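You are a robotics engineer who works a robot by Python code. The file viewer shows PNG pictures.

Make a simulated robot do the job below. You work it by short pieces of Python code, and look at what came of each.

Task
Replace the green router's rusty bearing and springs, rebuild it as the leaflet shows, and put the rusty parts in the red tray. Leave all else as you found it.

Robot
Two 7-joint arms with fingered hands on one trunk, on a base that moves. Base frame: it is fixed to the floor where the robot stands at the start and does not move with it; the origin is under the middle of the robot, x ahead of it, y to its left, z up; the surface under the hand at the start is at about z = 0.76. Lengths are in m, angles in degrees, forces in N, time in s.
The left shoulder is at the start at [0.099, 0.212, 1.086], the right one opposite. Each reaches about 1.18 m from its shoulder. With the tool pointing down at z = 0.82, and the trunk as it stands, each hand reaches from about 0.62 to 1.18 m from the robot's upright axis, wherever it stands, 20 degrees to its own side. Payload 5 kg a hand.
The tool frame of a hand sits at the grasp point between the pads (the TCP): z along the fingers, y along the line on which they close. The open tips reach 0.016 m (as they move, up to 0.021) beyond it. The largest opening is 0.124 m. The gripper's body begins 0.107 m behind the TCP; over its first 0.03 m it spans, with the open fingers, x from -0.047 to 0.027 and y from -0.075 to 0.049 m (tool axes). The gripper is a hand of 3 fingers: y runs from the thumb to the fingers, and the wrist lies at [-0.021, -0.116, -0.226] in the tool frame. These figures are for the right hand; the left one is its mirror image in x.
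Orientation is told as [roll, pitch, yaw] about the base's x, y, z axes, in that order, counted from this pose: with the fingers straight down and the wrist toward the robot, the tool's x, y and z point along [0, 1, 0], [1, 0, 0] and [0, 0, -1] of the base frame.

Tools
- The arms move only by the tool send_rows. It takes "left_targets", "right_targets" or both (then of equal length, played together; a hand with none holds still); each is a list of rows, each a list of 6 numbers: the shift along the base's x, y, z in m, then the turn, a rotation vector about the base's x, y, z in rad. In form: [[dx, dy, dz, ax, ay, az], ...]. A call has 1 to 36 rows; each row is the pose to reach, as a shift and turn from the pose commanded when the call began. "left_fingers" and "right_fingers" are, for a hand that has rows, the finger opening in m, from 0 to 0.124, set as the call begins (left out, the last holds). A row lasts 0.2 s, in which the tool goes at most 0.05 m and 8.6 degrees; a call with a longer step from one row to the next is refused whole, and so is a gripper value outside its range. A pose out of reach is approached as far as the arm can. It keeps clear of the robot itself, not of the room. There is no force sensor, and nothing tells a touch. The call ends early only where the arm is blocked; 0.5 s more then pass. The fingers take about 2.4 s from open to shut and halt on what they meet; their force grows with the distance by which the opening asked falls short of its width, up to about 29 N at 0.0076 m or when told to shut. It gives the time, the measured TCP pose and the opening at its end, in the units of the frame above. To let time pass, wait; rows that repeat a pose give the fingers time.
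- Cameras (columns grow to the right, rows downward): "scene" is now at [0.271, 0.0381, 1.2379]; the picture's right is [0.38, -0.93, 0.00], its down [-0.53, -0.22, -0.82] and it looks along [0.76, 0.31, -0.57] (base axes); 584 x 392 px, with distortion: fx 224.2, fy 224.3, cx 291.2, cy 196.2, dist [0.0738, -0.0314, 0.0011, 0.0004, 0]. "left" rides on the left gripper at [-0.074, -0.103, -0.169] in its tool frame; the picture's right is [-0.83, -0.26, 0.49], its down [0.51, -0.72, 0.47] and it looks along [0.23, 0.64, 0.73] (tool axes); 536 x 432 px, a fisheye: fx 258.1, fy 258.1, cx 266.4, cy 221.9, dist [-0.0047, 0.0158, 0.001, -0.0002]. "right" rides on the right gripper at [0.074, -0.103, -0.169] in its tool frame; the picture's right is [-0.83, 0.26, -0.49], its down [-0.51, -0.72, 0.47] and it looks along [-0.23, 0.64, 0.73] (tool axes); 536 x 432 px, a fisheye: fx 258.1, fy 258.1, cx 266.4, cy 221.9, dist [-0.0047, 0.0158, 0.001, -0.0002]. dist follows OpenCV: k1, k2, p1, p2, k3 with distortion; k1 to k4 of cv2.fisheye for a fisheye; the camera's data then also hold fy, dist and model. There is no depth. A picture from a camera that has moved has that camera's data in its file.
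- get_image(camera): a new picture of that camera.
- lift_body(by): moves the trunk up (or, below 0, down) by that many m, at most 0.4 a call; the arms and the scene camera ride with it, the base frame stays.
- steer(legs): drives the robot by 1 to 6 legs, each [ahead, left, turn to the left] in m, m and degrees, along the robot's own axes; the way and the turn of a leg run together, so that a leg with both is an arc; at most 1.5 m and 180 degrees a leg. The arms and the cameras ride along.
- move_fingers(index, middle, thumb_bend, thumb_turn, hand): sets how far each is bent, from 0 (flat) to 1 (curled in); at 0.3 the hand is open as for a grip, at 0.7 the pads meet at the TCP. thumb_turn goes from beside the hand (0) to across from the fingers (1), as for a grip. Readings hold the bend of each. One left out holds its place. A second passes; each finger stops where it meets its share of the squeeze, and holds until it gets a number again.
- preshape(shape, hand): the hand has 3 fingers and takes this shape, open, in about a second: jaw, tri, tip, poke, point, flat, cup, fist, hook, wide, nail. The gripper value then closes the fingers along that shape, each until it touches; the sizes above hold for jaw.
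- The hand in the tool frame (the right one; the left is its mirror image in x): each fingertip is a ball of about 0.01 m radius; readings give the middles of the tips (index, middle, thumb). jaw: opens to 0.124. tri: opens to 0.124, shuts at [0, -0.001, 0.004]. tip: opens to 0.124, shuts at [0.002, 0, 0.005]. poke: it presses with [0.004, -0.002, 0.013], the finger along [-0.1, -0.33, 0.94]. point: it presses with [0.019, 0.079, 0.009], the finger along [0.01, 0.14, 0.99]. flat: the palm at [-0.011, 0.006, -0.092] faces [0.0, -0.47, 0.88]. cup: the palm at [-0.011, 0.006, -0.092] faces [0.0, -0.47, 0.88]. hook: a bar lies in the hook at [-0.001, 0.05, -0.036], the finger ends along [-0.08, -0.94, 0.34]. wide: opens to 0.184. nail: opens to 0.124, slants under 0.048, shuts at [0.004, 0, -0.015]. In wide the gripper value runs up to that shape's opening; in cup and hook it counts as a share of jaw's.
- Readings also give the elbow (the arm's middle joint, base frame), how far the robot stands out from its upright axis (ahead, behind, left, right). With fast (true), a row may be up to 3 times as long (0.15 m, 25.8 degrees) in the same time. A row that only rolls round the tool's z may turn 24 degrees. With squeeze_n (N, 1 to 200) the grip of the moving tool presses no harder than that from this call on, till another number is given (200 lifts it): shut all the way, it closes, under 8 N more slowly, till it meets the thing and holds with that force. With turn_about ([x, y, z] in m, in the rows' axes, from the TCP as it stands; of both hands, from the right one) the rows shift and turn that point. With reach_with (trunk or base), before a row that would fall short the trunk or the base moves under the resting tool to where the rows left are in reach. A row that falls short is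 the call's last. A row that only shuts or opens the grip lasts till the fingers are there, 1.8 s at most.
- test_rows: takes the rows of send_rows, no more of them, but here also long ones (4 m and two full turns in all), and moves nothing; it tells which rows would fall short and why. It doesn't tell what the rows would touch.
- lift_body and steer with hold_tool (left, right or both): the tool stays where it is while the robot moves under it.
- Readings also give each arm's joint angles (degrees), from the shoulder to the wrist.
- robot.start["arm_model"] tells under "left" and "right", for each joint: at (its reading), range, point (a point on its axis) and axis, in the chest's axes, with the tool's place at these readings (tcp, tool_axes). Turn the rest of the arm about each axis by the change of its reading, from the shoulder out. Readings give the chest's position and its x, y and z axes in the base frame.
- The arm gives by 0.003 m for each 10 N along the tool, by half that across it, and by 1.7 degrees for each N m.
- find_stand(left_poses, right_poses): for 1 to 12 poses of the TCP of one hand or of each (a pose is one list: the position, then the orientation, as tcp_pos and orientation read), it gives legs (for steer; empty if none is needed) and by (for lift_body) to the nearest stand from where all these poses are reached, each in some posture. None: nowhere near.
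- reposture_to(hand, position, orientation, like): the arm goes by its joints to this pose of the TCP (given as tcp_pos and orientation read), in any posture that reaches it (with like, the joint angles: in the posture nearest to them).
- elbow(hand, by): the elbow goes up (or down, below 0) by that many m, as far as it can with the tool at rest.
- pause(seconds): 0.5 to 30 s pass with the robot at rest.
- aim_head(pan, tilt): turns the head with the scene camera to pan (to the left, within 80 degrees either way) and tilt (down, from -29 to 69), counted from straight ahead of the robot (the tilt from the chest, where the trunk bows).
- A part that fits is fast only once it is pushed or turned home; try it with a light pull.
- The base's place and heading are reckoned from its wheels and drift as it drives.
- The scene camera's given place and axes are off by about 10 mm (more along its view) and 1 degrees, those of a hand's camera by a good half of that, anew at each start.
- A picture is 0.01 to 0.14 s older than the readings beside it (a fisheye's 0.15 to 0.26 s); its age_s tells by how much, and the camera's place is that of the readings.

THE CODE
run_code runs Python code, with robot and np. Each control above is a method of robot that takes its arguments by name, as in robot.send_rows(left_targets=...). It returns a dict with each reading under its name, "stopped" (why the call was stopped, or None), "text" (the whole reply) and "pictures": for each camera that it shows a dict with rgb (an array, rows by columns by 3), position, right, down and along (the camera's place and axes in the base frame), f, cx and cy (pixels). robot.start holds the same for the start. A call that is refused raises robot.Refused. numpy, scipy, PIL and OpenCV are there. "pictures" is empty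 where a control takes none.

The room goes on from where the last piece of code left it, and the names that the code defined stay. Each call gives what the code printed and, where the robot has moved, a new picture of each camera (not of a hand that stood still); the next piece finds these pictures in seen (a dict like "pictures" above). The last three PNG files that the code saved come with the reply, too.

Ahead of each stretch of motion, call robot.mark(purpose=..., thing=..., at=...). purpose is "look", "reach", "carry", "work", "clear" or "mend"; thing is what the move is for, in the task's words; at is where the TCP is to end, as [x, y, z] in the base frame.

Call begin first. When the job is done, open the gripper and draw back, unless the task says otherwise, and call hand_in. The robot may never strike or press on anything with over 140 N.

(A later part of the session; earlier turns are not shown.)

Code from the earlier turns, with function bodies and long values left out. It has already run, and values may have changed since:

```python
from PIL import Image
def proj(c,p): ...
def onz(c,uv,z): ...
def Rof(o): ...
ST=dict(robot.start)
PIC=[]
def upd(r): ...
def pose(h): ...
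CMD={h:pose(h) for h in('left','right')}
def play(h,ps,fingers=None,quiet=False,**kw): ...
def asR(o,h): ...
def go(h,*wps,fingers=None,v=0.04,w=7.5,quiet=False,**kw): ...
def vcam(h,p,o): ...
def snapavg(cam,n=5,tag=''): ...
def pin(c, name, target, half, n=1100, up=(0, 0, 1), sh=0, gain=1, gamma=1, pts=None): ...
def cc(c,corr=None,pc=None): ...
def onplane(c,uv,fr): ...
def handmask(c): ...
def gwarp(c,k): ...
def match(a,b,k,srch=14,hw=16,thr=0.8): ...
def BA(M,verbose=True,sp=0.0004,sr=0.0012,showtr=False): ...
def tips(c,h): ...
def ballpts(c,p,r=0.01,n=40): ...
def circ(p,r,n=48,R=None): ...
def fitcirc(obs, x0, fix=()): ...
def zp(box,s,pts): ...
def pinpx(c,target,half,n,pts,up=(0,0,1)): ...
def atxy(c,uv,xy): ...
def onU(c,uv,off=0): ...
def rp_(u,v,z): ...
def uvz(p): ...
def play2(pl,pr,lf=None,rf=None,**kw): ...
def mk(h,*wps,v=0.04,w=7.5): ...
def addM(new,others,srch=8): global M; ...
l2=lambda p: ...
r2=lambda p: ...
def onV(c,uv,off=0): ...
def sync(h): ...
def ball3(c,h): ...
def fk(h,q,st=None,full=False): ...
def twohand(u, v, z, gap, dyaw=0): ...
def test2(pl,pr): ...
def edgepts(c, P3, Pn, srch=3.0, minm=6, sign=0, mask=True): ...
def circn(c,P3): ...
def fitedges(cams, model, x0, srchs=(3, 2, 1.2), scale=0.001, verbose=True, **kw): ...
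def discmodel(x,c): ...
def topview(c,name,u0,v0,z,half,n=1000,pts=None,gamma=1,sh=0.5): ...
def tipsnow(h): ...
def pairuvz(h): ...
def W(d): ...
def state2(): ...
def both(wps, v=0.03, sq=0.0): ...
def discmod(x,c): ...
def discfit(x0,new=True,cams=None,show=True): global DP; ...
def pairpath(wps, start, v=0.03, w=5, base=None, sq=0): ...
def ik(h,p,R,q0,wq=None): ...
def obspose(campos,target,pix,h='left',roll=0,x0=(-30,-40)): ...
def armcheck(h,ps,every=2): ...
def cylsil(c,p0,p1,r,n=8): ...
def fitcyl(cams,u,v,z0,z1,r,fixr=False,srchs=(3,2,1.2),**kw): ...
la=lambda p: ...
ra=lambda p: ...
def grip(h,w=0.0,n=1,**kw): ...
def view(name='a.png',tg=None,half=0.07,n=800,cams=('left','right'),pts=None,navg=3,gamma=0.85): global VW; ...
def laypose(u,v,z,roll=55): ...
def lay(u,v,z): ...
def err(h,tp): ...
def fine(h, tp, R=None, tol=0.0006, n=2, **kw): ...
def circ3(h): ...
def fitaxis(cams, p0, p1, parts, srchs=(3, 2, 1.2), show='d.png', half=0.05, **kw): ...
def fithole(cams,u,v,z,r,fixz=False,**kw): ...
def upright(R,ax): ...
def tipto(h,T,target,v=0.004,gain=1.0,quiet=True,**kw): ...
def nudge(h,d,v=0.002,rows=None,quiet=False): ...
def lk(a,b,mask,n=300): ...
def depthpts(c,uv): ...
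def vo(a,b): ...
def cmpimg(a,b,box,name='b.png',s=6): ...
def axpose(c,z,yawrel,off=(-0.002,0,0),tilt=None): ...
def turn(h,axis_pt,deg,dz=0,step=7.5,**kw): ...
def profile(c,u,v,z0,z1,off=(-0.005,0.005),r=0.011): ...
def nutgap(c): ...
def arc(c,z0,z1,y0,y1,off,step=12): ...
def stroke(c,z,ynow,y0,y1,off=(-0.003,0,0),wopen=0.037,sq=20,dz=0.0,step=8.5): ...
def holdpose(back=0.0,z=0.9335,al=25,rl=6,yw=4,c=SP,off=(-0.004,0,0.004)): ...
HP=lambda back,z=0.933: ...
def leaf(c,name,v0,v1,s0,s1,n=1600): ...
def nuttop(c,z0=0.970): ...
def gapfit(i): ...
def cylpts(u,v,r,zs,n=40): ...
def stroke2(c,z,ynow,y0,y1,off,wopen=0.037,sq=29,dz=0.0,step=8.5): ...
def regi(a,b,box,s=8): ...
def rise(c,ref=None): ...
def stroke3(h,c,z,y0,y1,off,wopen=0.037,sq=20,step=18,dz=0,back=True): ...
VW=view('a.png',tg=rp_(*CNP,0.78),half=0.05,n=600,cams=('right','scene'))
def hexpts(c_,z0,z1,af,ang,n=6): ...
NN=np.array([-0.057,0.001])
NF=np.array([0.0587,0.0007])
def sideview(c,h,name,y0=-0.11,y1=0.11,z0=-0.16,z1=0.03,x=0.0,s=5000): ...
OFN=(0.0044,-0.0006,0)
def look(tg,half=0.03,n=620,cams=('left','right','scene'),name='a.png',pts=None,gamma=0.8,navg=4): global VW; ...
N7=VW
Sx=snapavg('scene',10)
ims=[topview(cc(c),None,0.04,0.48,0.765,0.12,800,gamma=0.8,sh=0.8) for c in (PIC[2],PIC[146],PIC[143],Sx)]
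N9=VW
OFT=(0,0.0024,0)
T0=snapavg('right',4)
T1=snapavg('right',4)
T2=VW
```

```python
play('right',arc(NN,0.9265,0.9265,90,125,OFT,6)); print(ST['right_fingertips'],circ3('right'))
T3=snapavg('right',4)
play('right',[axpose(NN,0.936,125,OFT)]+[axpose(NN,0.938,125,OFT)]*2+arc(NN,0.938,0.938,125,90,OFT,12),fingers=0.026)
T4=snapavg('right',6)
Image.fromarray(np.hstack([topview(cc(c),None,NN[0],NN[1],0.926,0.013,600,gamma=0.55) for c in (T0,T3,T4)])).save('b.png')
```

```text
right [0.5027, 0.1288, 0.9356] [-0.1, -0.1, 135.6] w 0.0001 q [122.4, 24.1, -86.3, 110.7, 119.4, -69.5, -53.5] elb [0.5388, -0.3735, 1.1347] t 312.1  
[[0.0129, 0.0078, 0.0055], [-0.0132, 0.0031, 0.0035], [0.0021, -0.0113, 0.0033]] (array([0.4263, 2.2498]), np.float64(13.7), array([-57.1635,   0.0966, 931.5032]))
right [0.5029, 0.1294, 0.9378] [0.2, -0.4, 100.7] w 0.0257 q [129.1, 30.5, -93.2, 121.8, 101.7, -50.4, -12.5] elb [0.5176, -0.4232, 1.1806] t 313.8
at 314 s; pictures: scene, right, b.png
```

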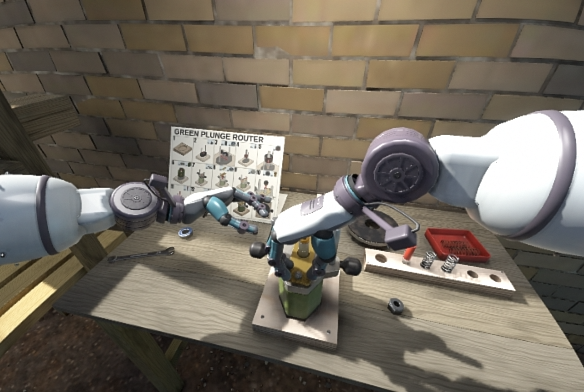

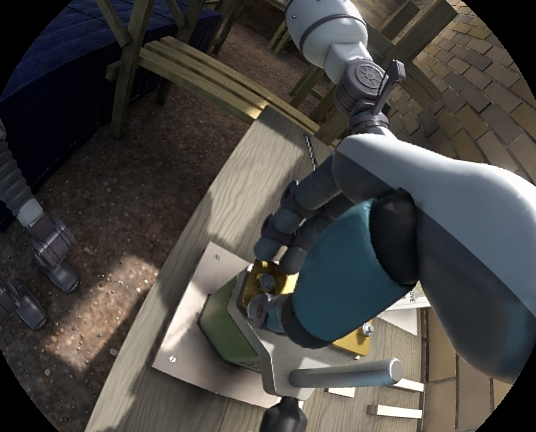

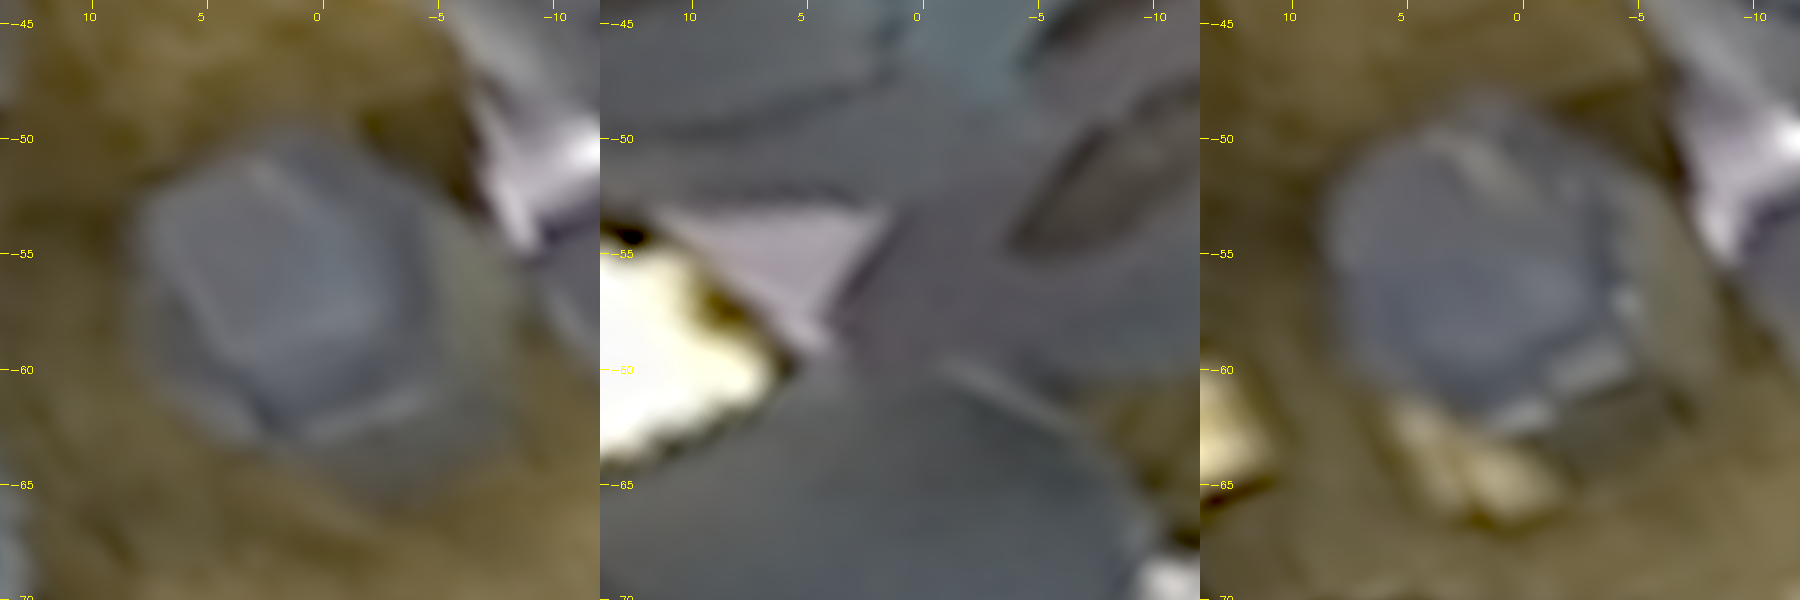

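```python
robot.mark(purpose='mend',thing='near nut',at=[float(x) for x in rp_(*NN,0.916)])
go('right',axpose(NN,0.948,90,OFN),v=0.02,quiet=True)
upd(robot.preshape(shape='nail',hand='right'))
play('right',[CMD['right']]*2,fingers=0.022,quiet=True)
go('right',axpose(NN,0.925,70,OFN),axpose(NN,0.9145,62,OFN),v=0.008)
robot.mark(purpose='work',thing='near nut',at=[float(x) for x in rp_(*NN,0.916)])
T5=snapavg('right',4)
play('right',[CMD['right']]*5,fingers=0.0,squeeze_n=200); print(ST['right_fingertips'])
go('right',axpose(NN,0.9055,62,OFN),v=0.004); print(ST['right_fingertips'])
look(rp_(*NN,0.926),0.025,n=640,gamma=0.65); T6=VW; vo(T5,T6['right'])
sideview(T6['left'],'right','b.png',y0=-0.07,y1=0.07,z0=-0.06,z1=0.02,x=0.004,s=9000)
```

```text
right [0.506, 0.132, 0.9162] [0.2, -0.1, 72.9] w 0.0231 q [131.4, 30.7, -98.2, 128.9, 73.7, -49.5, 32.9] elb [0.5155, -0.4214, 1.198] t 319.9  
right [0.5043, 0.132, 0.9169] [0.2, -0.2, 73.1] w 0.0054 q [131.4, 30.7, -98.1, 128.9, 73.9, -49.5, 32.7] elb [0.5155, -0.4214, 1.198] t 322.2  
[[0.0062, 0.012, -0.0135], [-0.0124, -0.0033, -0.0706], [0.0017, -0.0173, -0.0153]]
right [0.5047, 0.1315, 0.916] [0.1, -0.4, 73.2] w 0.008 q [131.1, 30.7, -98.1, 128.9, 73.6, -49.4, 32.6] elb [0.5156, -0.427, 1.1957] t 323.2  
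[[0.0054, 0.0111, -0.0151], [-0.0114, -0.0027, -0.0712], [0.0024, -0.0166, -0.0167]]
295 0.094 true tcp shift [0.03 0.79 0.18] rot [ 0.14 -0.15  0.32] | reading [-1.4 -0.3 -0.2] | cam reading [-1.4  1.1 -1.7]
at 323 s; pictures: scene, right, a.png, b.png
```

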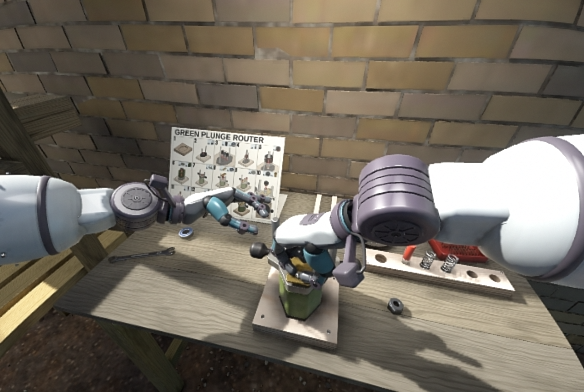

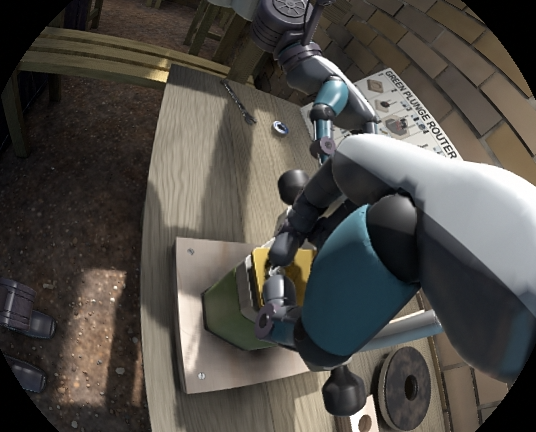

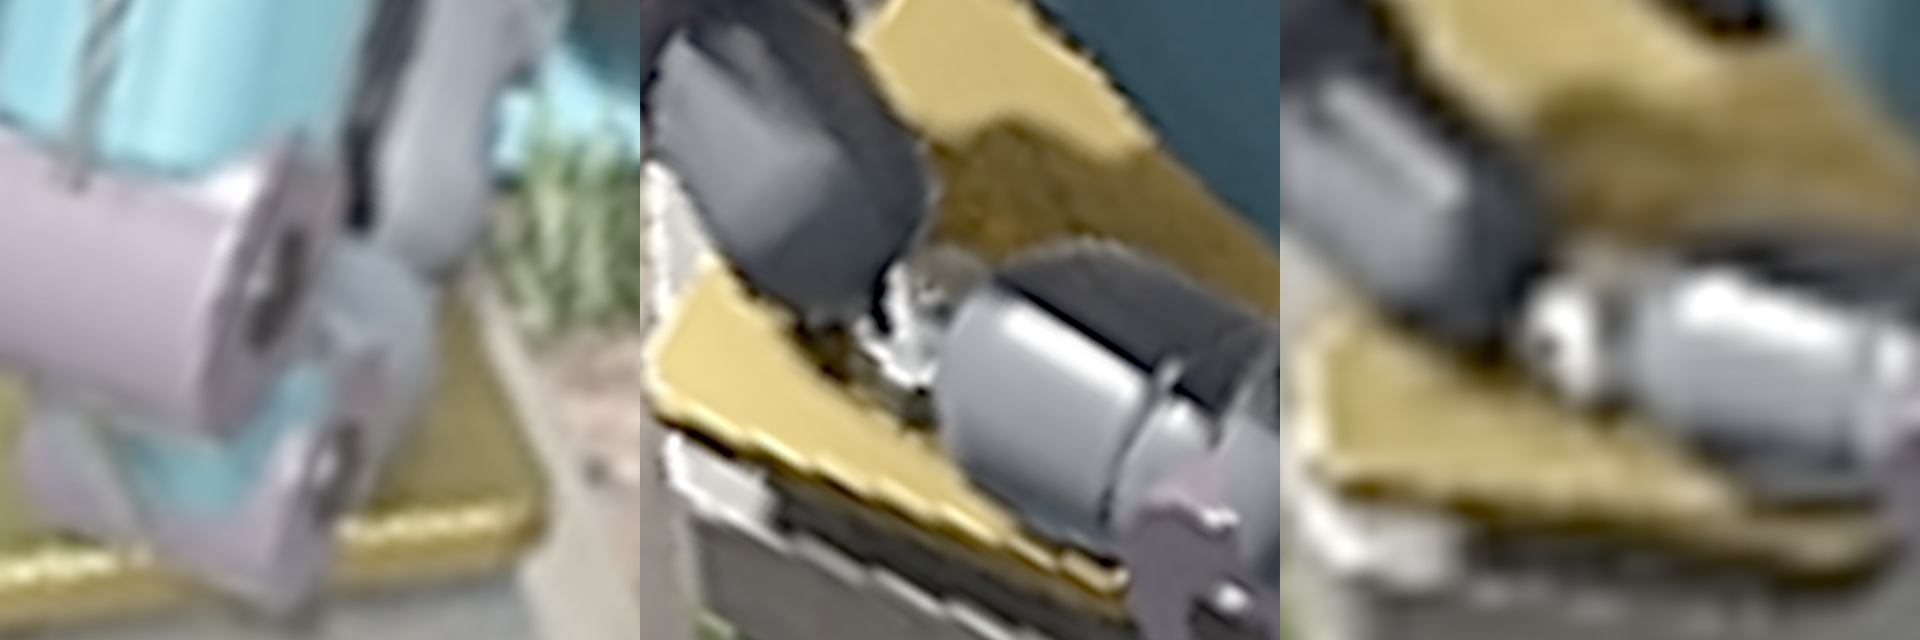

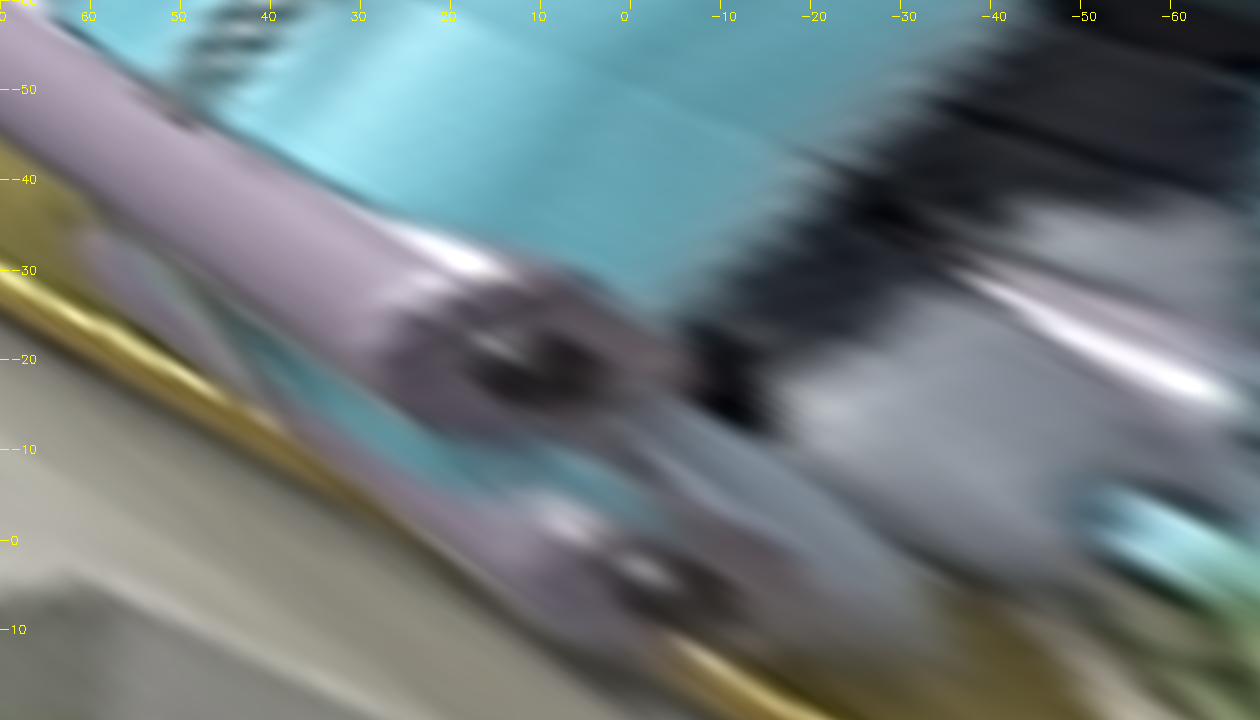

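```python
play('right',arc(NN,0.9055,0.9055,62,104,OFN,6)); print(ST['right_fingertips'],(pose('right')[0]-CMD['right'][0])*1000)
T7=snapavg('right',4)
play('right',arc(NN,0.9055,0.9055,104,140,OFN,6)); print(ST['right_fingertips'],(pose('right')[0]-CMD['right'][0])*1000)
T8=snapavg('right',4)
play('right',[axpose(NN,0.914,140,OFN)]+[axpose(NN,0.918,140,OFN)]*2+arc(NN,0.918,0.918,140,62,OFN,16),fingers=0.024)
T9=snapavg('right',6)
Image.fromarray(np.hstack([topview(cc(c),None,NN[0],NN[1],0.926,0.013,480,gamma=0.65) for c in (T5,T7,T8,T9)])).save('b.png')
```

```text
right [0.5069, 0.1351, 0.9124] [-0.2, -0.9, 114.3] w 0.0081 q [125.1, 28.0, -92.9, 116.4, 109.9, -54.0, -32.7] elb [0.5266, -0.4024, 1.1581] t 325.1  
[[0.0059, 0.0109, -0.0152], [-0.0114, -0.0027, -0.0712], [0.0079, -0.0146, -0.0187]] [2.3604 1.7251 6.9   ]
right [0.501, 0.1348, 0.9117] [0.0, -0.3, 150.4] w 0.0068 q [121.2, 20.1, -88.2, 106.5, 122.6, -75.9, -68.1] elb [0.5491, -0.3394, 1.1262] t 326.7  
[[0.0062, 0.0093, -0.0162], [-0.0118, -0.0039, -0.0673], [0.0057, -0.0137, -0.0181]] [-1.426  -0.3256  6.2   ]
right [0.5043, 0.1318, 0.9185] [0.1, -0.1, 72.6] w 0.0261 q [130.5, 30.8, -96.7, 129.1, 73.6, -51.0, 33.0] elb [0.5143, -0.4253, 1.1895] t 328.9
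at 329 s; pictures: scene, right, b.png
```

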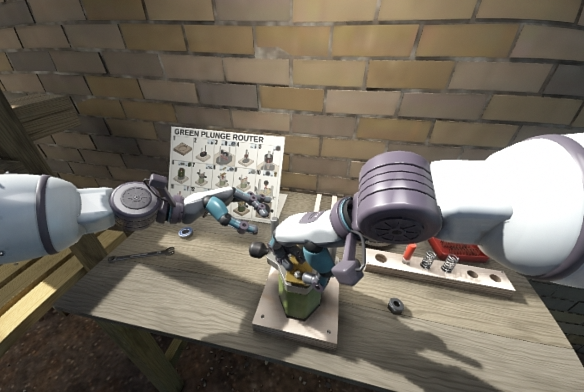

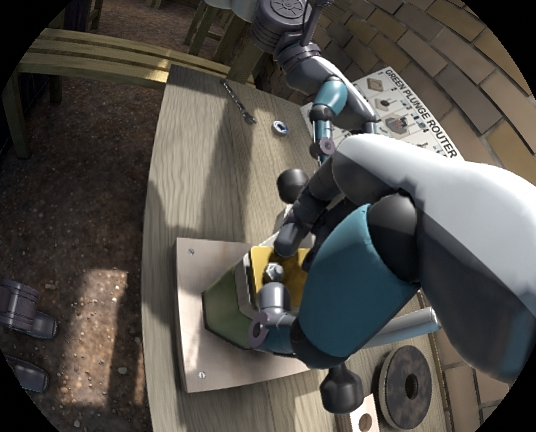

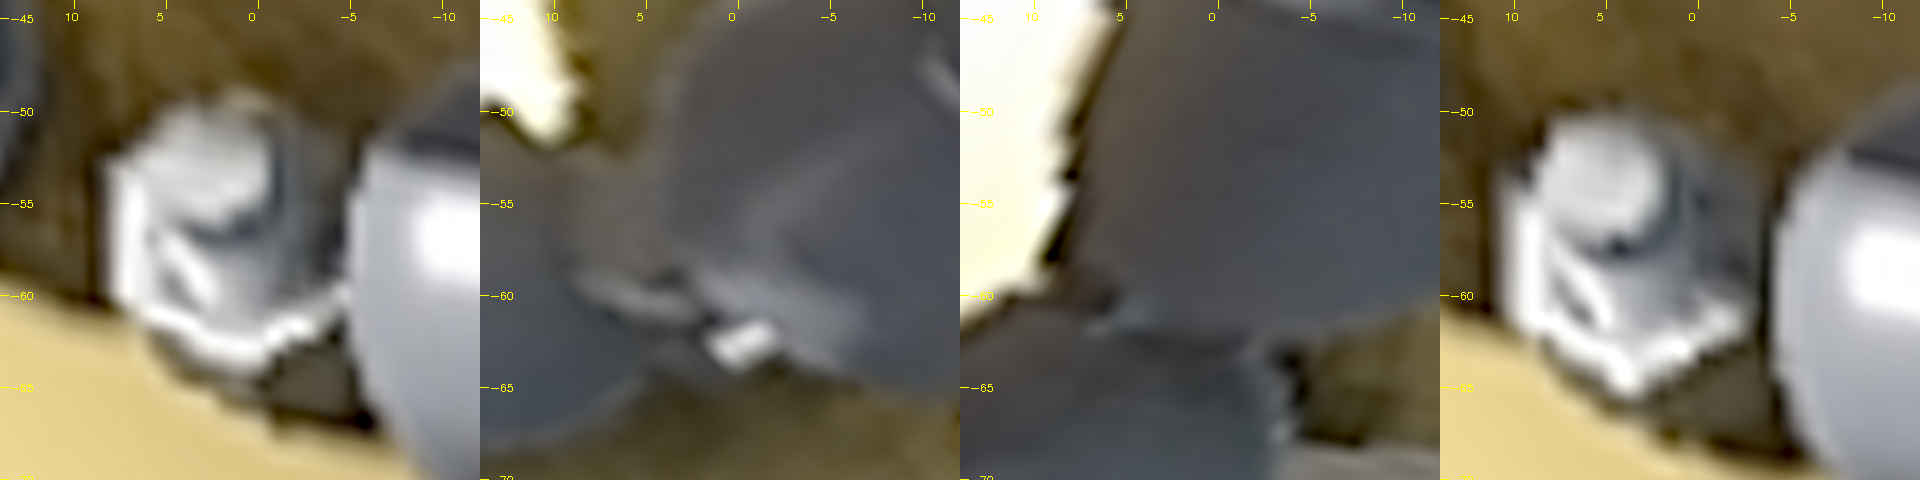

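```python
def Ly(yaw): return Rof([0,0,10.6+yaw])
OFNL=np.array([-0.0044,-0.0006,0])
WG=np.array([0.0265,0.491]); WY=22
OBR=(rp_(0.03,-0.17,0.965),Rof([0,-33.8,53.8]))
wr=[axpose(NN,0.96,62,OFN),axpose((-0.065,-0.05),1.01,58,OFN),(rp_(-0.02,-0.15,1.0),Rof([0,-18,60])),OBR]
wl=[(rp_(0.06,0.20,0.95),HP(0)[1]),(rp_(0.04,0.36,0.95),Rof([-25,0,22])),axpose(WG,0.86,WY,OFNL)]
pl=mk('left',*wl,v=0.04); pr=mk('right',*wr,v=0.03)
test2(pl,pr); armcheck('left',pl,3); armcheck('right',pr,3)
cv=vcam('right',*OBR); print(proj(cv,np.array([rp_(*NN,0.925),rp_(*NF,0.925)])),uvz(cv['position']))
```

```text
13 every row is in reach
left fingertips at the last pose, as now bent (base frame): [[0.521, 0.642, 0.855], [0.581, 0.709, 0.872], [0.467, 0.612, 0.856]]
right fingertips at the last pose, as now bent (base frame): [[0.621, -0.009, 0.99], [0.607, -0.056, 1.011], [0.599, -0.041, 0.966]]
[ 132.   95. -116.  125.  136.  -15.   16.] 0.0 elb [-0.36  0.63  1.12] wr [-0.02  0.37  1.01] tcp [0.07 0.15 0.93]
[ 128.  105. -103.  125.  116.  -29.   32.] 0.0 elb [-0.45  0.64  1.13] wr [-0.05  0.44  1.07] tcp [0.05 0.24 0.95]
[125. 110. -92. 128.  88. -42.  50.] 0.0 elb [-0.49  0.63  1.14] wr [-0.09  0.45  1.13] tcp [0.04 0.33 0.95]
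[121. 112. -90. 129.  70. -53.  55.] 0.0 elb [-0.5   0.63  1.15] wr [-0.1   0.46  1.13] tcp [0.03 0.42 0.91]
[117. 111. -93. 126.  55. -59.  59.] 0.0 elb [-0.5   0.63  1.15] wr [-0.09  0.47  1.09] tcp [0.03 0.5  0.86]
[132.  31. -96. 129.  76. -52.  32.] 0.0 elb [-0.15 -0.55  1.2 ] wr [-0.09 -0.11  1.16] tcp [-0.05 -0.    0.93]
[137.  37. -91. 131.  85. -55.  31.] 0.0 elb [-0.19 -0.59  1.24] wr [-0.1  -0.15  1.23] tcp [-0.06 -0.04  1.  ]
[132.  53. -91. 136.  76. -45.  30.] 0.0 elb [-0.28 -0.67  1.19] wr [-0.12 -0.26  1.2 ] tcp [-0.03 -0.12  1.  ]
[115.  63. -86. 136.  47. -28.  41.] 0.0 elb [-0.35 -0.71  1.11] wr [-0.12 -0.33  1.1 ] tcp [ 0.02 -0.17  0.97]
[111.  63. -84. 135.  41. -27.  44.] 0.0 elb [-0.36 -0.71  1.09] wr [-0.12 -0.34  1.09] tcp [ 0.03 -0.17  0.96]
[[ 99.037  184.1053]
 [181.4314 201.0978]] [-0.1523 -0.2392  1.0464]
at 329 s; pictures: scene
```

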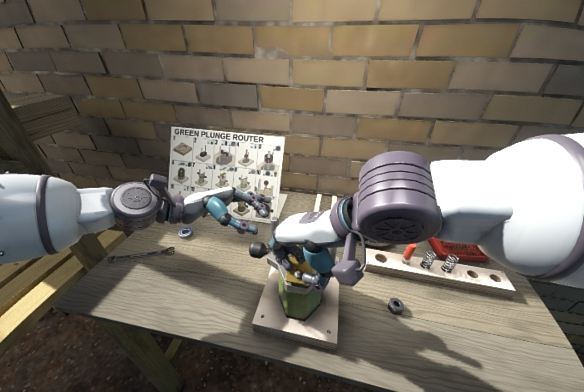

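```python
c=cc(T4); Image.fromarray(np.asarray(T4['rgb']).astype(np.uint8)).resize((1072,864)).save('a.png')
for px in ([108,130],[157,97],[205,60],[243,130]): print(px,uvz(onz(c,np.array(px,float),0.0)).round(2))
topview(cc(N7['right']),'b.png',-0.3,0.9,0.0,1.2,800,gamma=0.7); print(uvz(N7['right']['position']))
```

```text
[108, 130] [-0.88  0.85  0.  ]
[157, 97] [-0.86  1.35  0.  ]
[205, 60] [-0.94  2.28  0.  ]
[243, 130] [-0.2   1.54  0.  ]
[-0.0609 -0.1211  1.0841]
at 329 s; pictures: a.png, b.png
```

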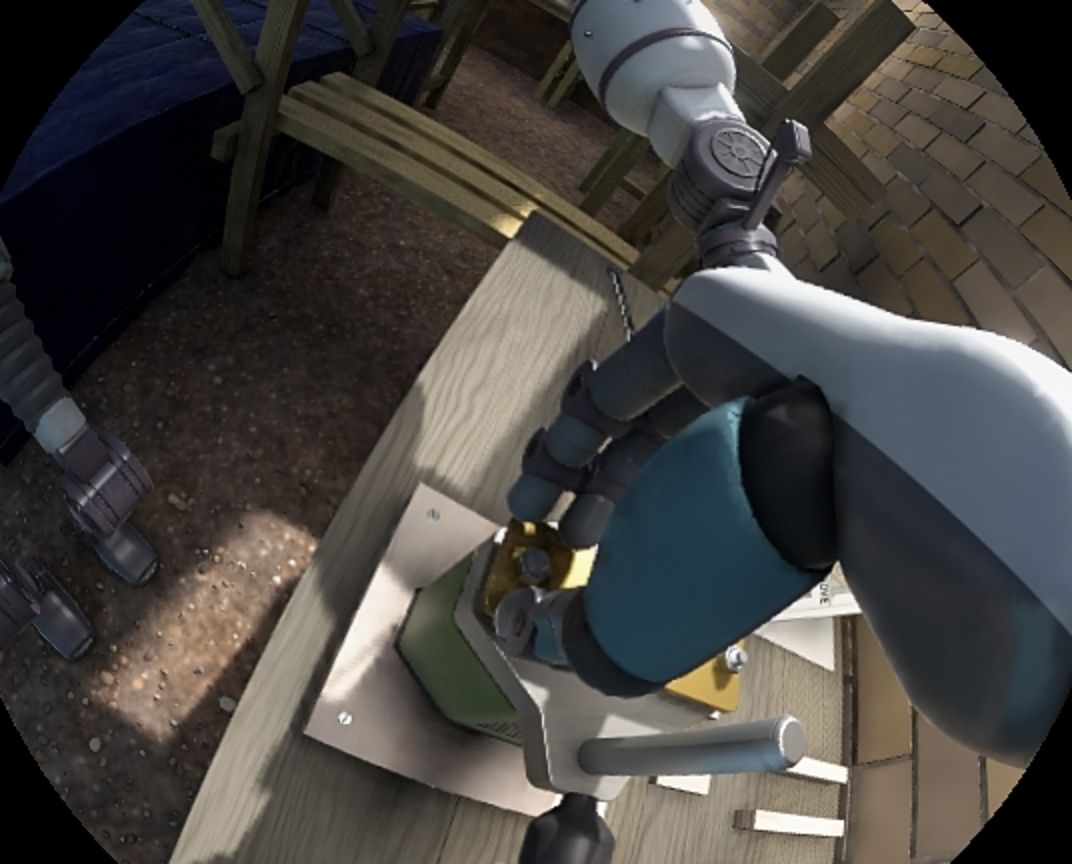

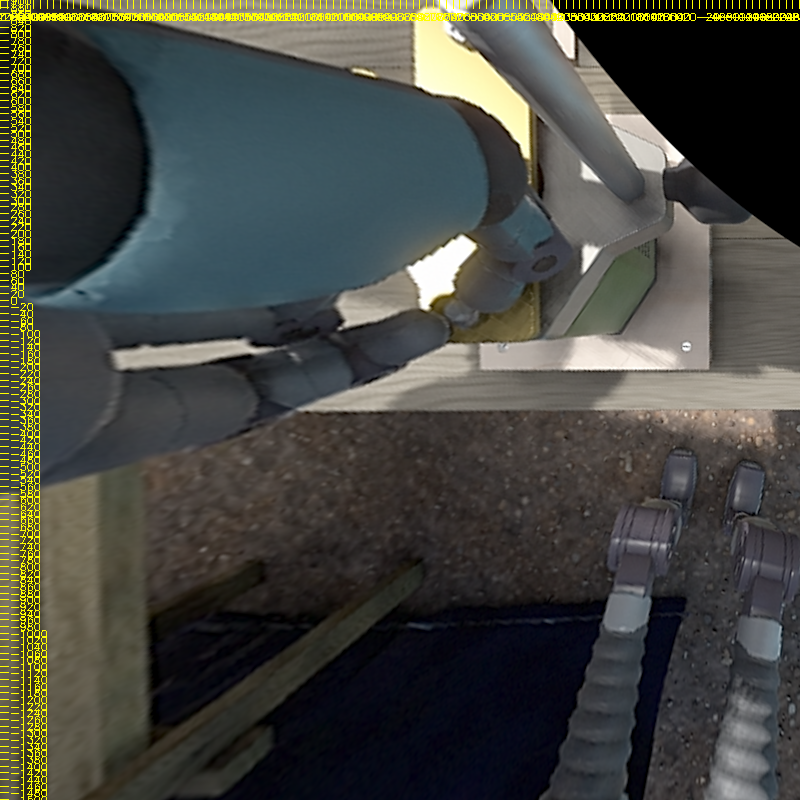

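```python
robot.mark(purpose='reach',thing='spanner',at=[float(x) for x in rp_(*WG,0.758)])
wl=[(rp_(0.06,0.20,0.95),HP(0)[1]),(rp_(0.04,0.36,0.94),Rof([-25,0,22])),axpose(WG,0.83,WY,OFNL)]
pl=mk('left',*wl,v=0.032); pr=mk('right',*wr,v=0.025)
play2(pl,pr)
upd(robot.preshape(shape='nail',hand='left')); print(ST['left_fingertips'])
WL0=snapavg('left',5); RO0=snapavg('right',5)
topview(cc(WL0),'a.png',0.035,0.475,0.765,0.1,1200,gamma=0.8,sh=0.8)
pin(cc(RO0),'b.png',rp_(0,0,0.925),0.085,1200,sh=0.6,gamma=0.8)
```

```text
left [0.4896, 0.6333, 0.8295] [0.3, 0.0, 32.5] w 0.0465 q [114.4, 110.2, -95.2, 125.8, 51.1, -55.7, 62.5] elb [-0.0424, 0.6746, 1.1587] t 332.4  
right [0.6192, -0.0197, 0.9654] [-0.2, -33.7, 54.1] w 0.0261 q [111.6, 62.7, -84.6, 135.1, 41.4, -26.4, 44.2] elb [0.3366, -0.6177, 1.0912] t 332.4  
[[-0.0013, 0.0699, 0.0023], [0.0126, -0.0036, -0.0504], [-0.0004, -0.072, 0.0016]]
at 338 s; pictures: scene, right, left, a.png, b.png
```

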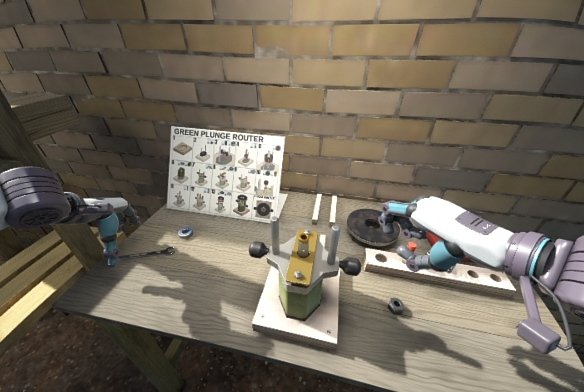

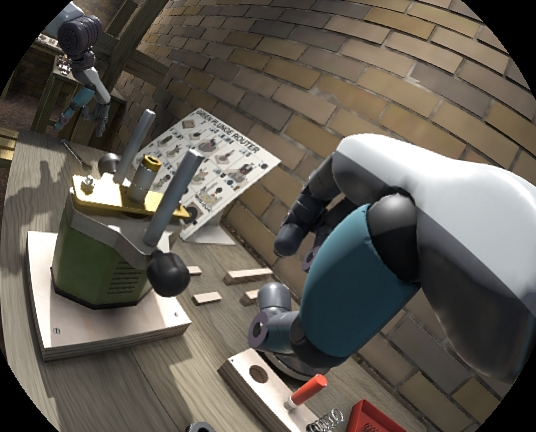

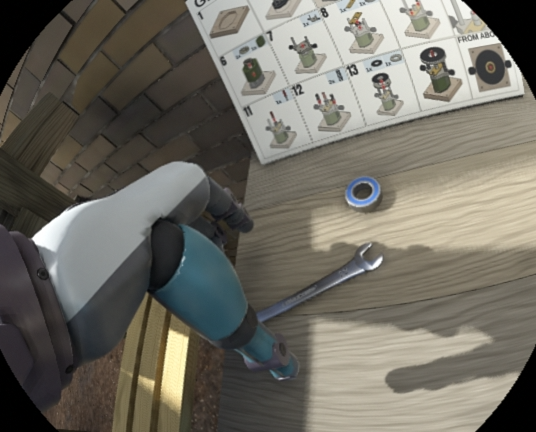

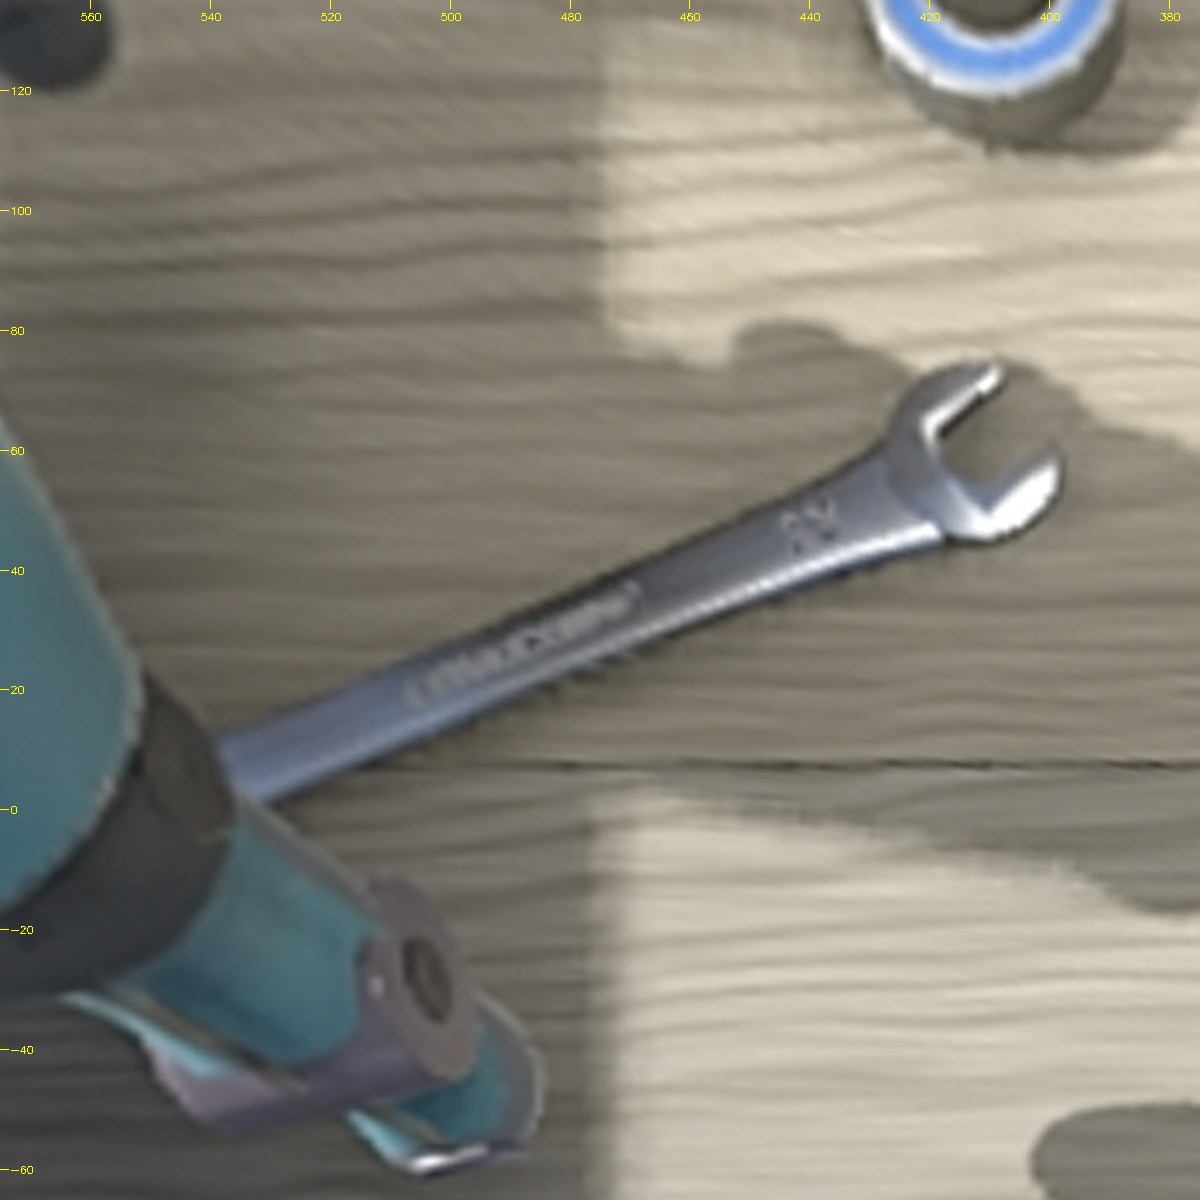

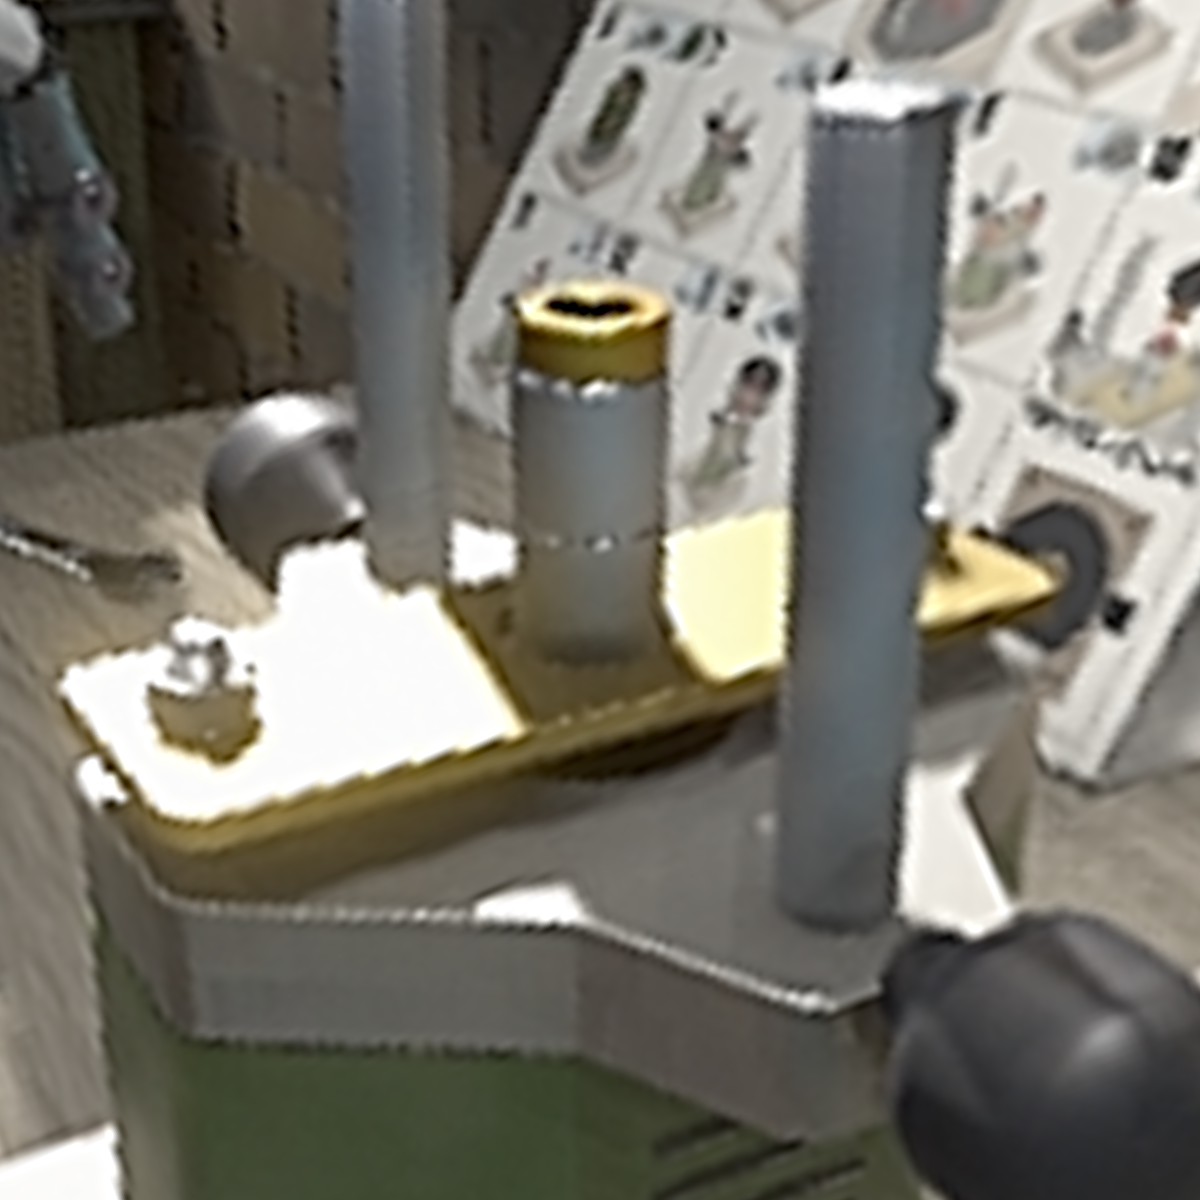

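```python
WL0=snapavg('left',12)
im=topview(cc(WL0),None,0.056,0.422,0.766,0.028,1000,gamma=0.9,sh=1.2)
Image.fromarray(im).save('a.png')
im=topview(cc(WL0),None,0.046,0.44,0.766,0.012,500,gamma=0.9,sh=1.5)
Image.fromarray(np.hstack([np.asarray(Image.fromarray(im).rotate(a,Image.BICUBIC)) for a in (-22,68,158,248)])).save('b.png')
print(uvz(WL0['position']))
```

```text
[-0.0448  0.3892  0.9974]
at 344 s; pictures: a.png, b.png
```

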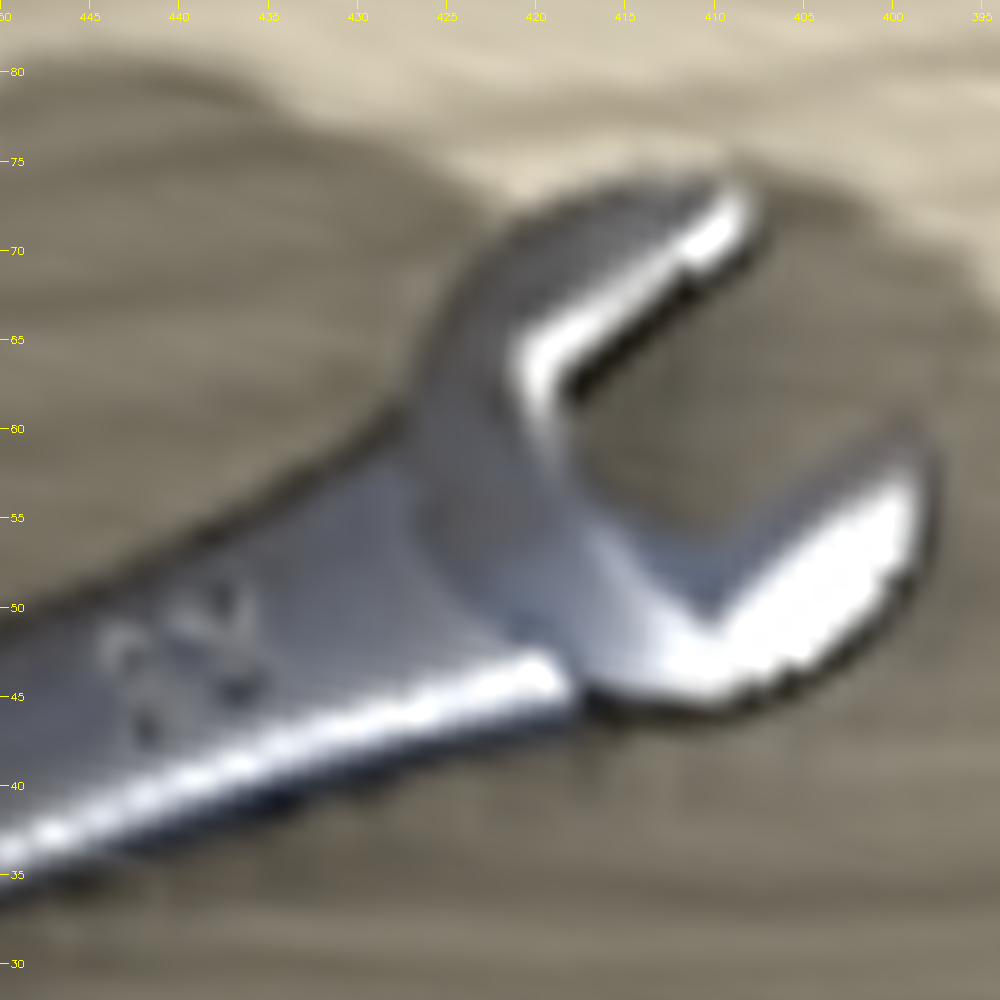

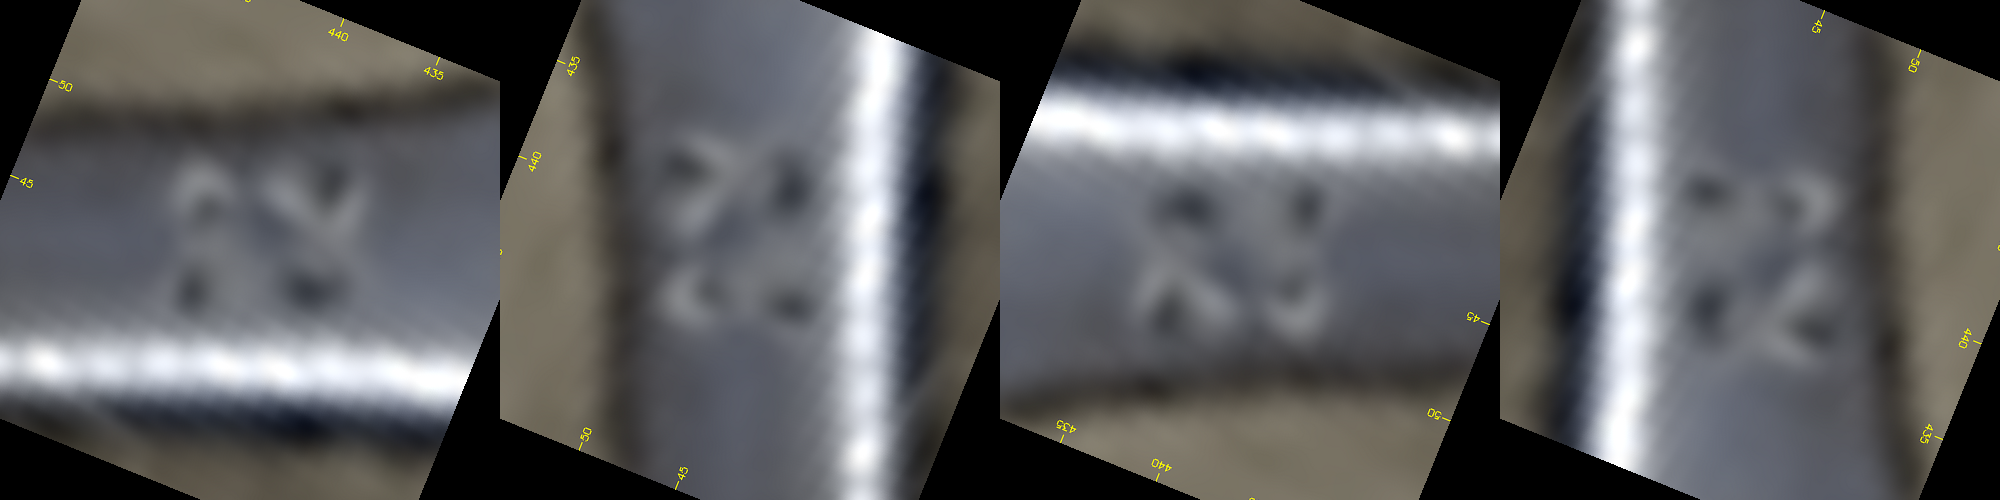

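```python
WG=np.array([0.0239,0.4945]); WY=22.8
WREF=WL0
go('left',axpose(WG,0.80,WY,OFNL),axpose(WG,0.768,WY,OFNL),fingers=0.024,v=0.009)
play('left',[CMD['left']],quiet=True)
print(ST['left_fingertips'],[(uvz(t)*1000).round(1) for t in tipsnow('left')])
WL1=snapavg('left',4); S_=snapavg('scene',4)
topview(cc(WL1),'a.png',0.04,0.46,0.765,0.065,1200,gamma=0.8,sh=1.0)
Image.fromarray(np.hstack([pin(cc(c),None,rp_(*WG,0.768),0.04,700,sh=0.6,gamma=0.7) for c in (WL1,S_)])).save('b.png')
```

```text
left [0.4874, 0.6361, 0.7686] [0.3, 0.1, 33.4] w 0.0262 q [112.6, 107.7, -102.3, 123.5, 42.7, -50.7, 70.0] elb [-0.0212, 0.6775, 1.1544] t 348.3  
[[-0.0052, 0.0221, -0.0141], [0.0118, -0.0041, -0.0568], [-0.0031, -0.0235, -0.0165]] [array([ 45.3, 503.6, 783. ]), array([ 14.7, 509. , 825.9]), array([  2.4, 487.9, 785.5])]
at 349 s; pictures: scene, left, a.png, b.png
```

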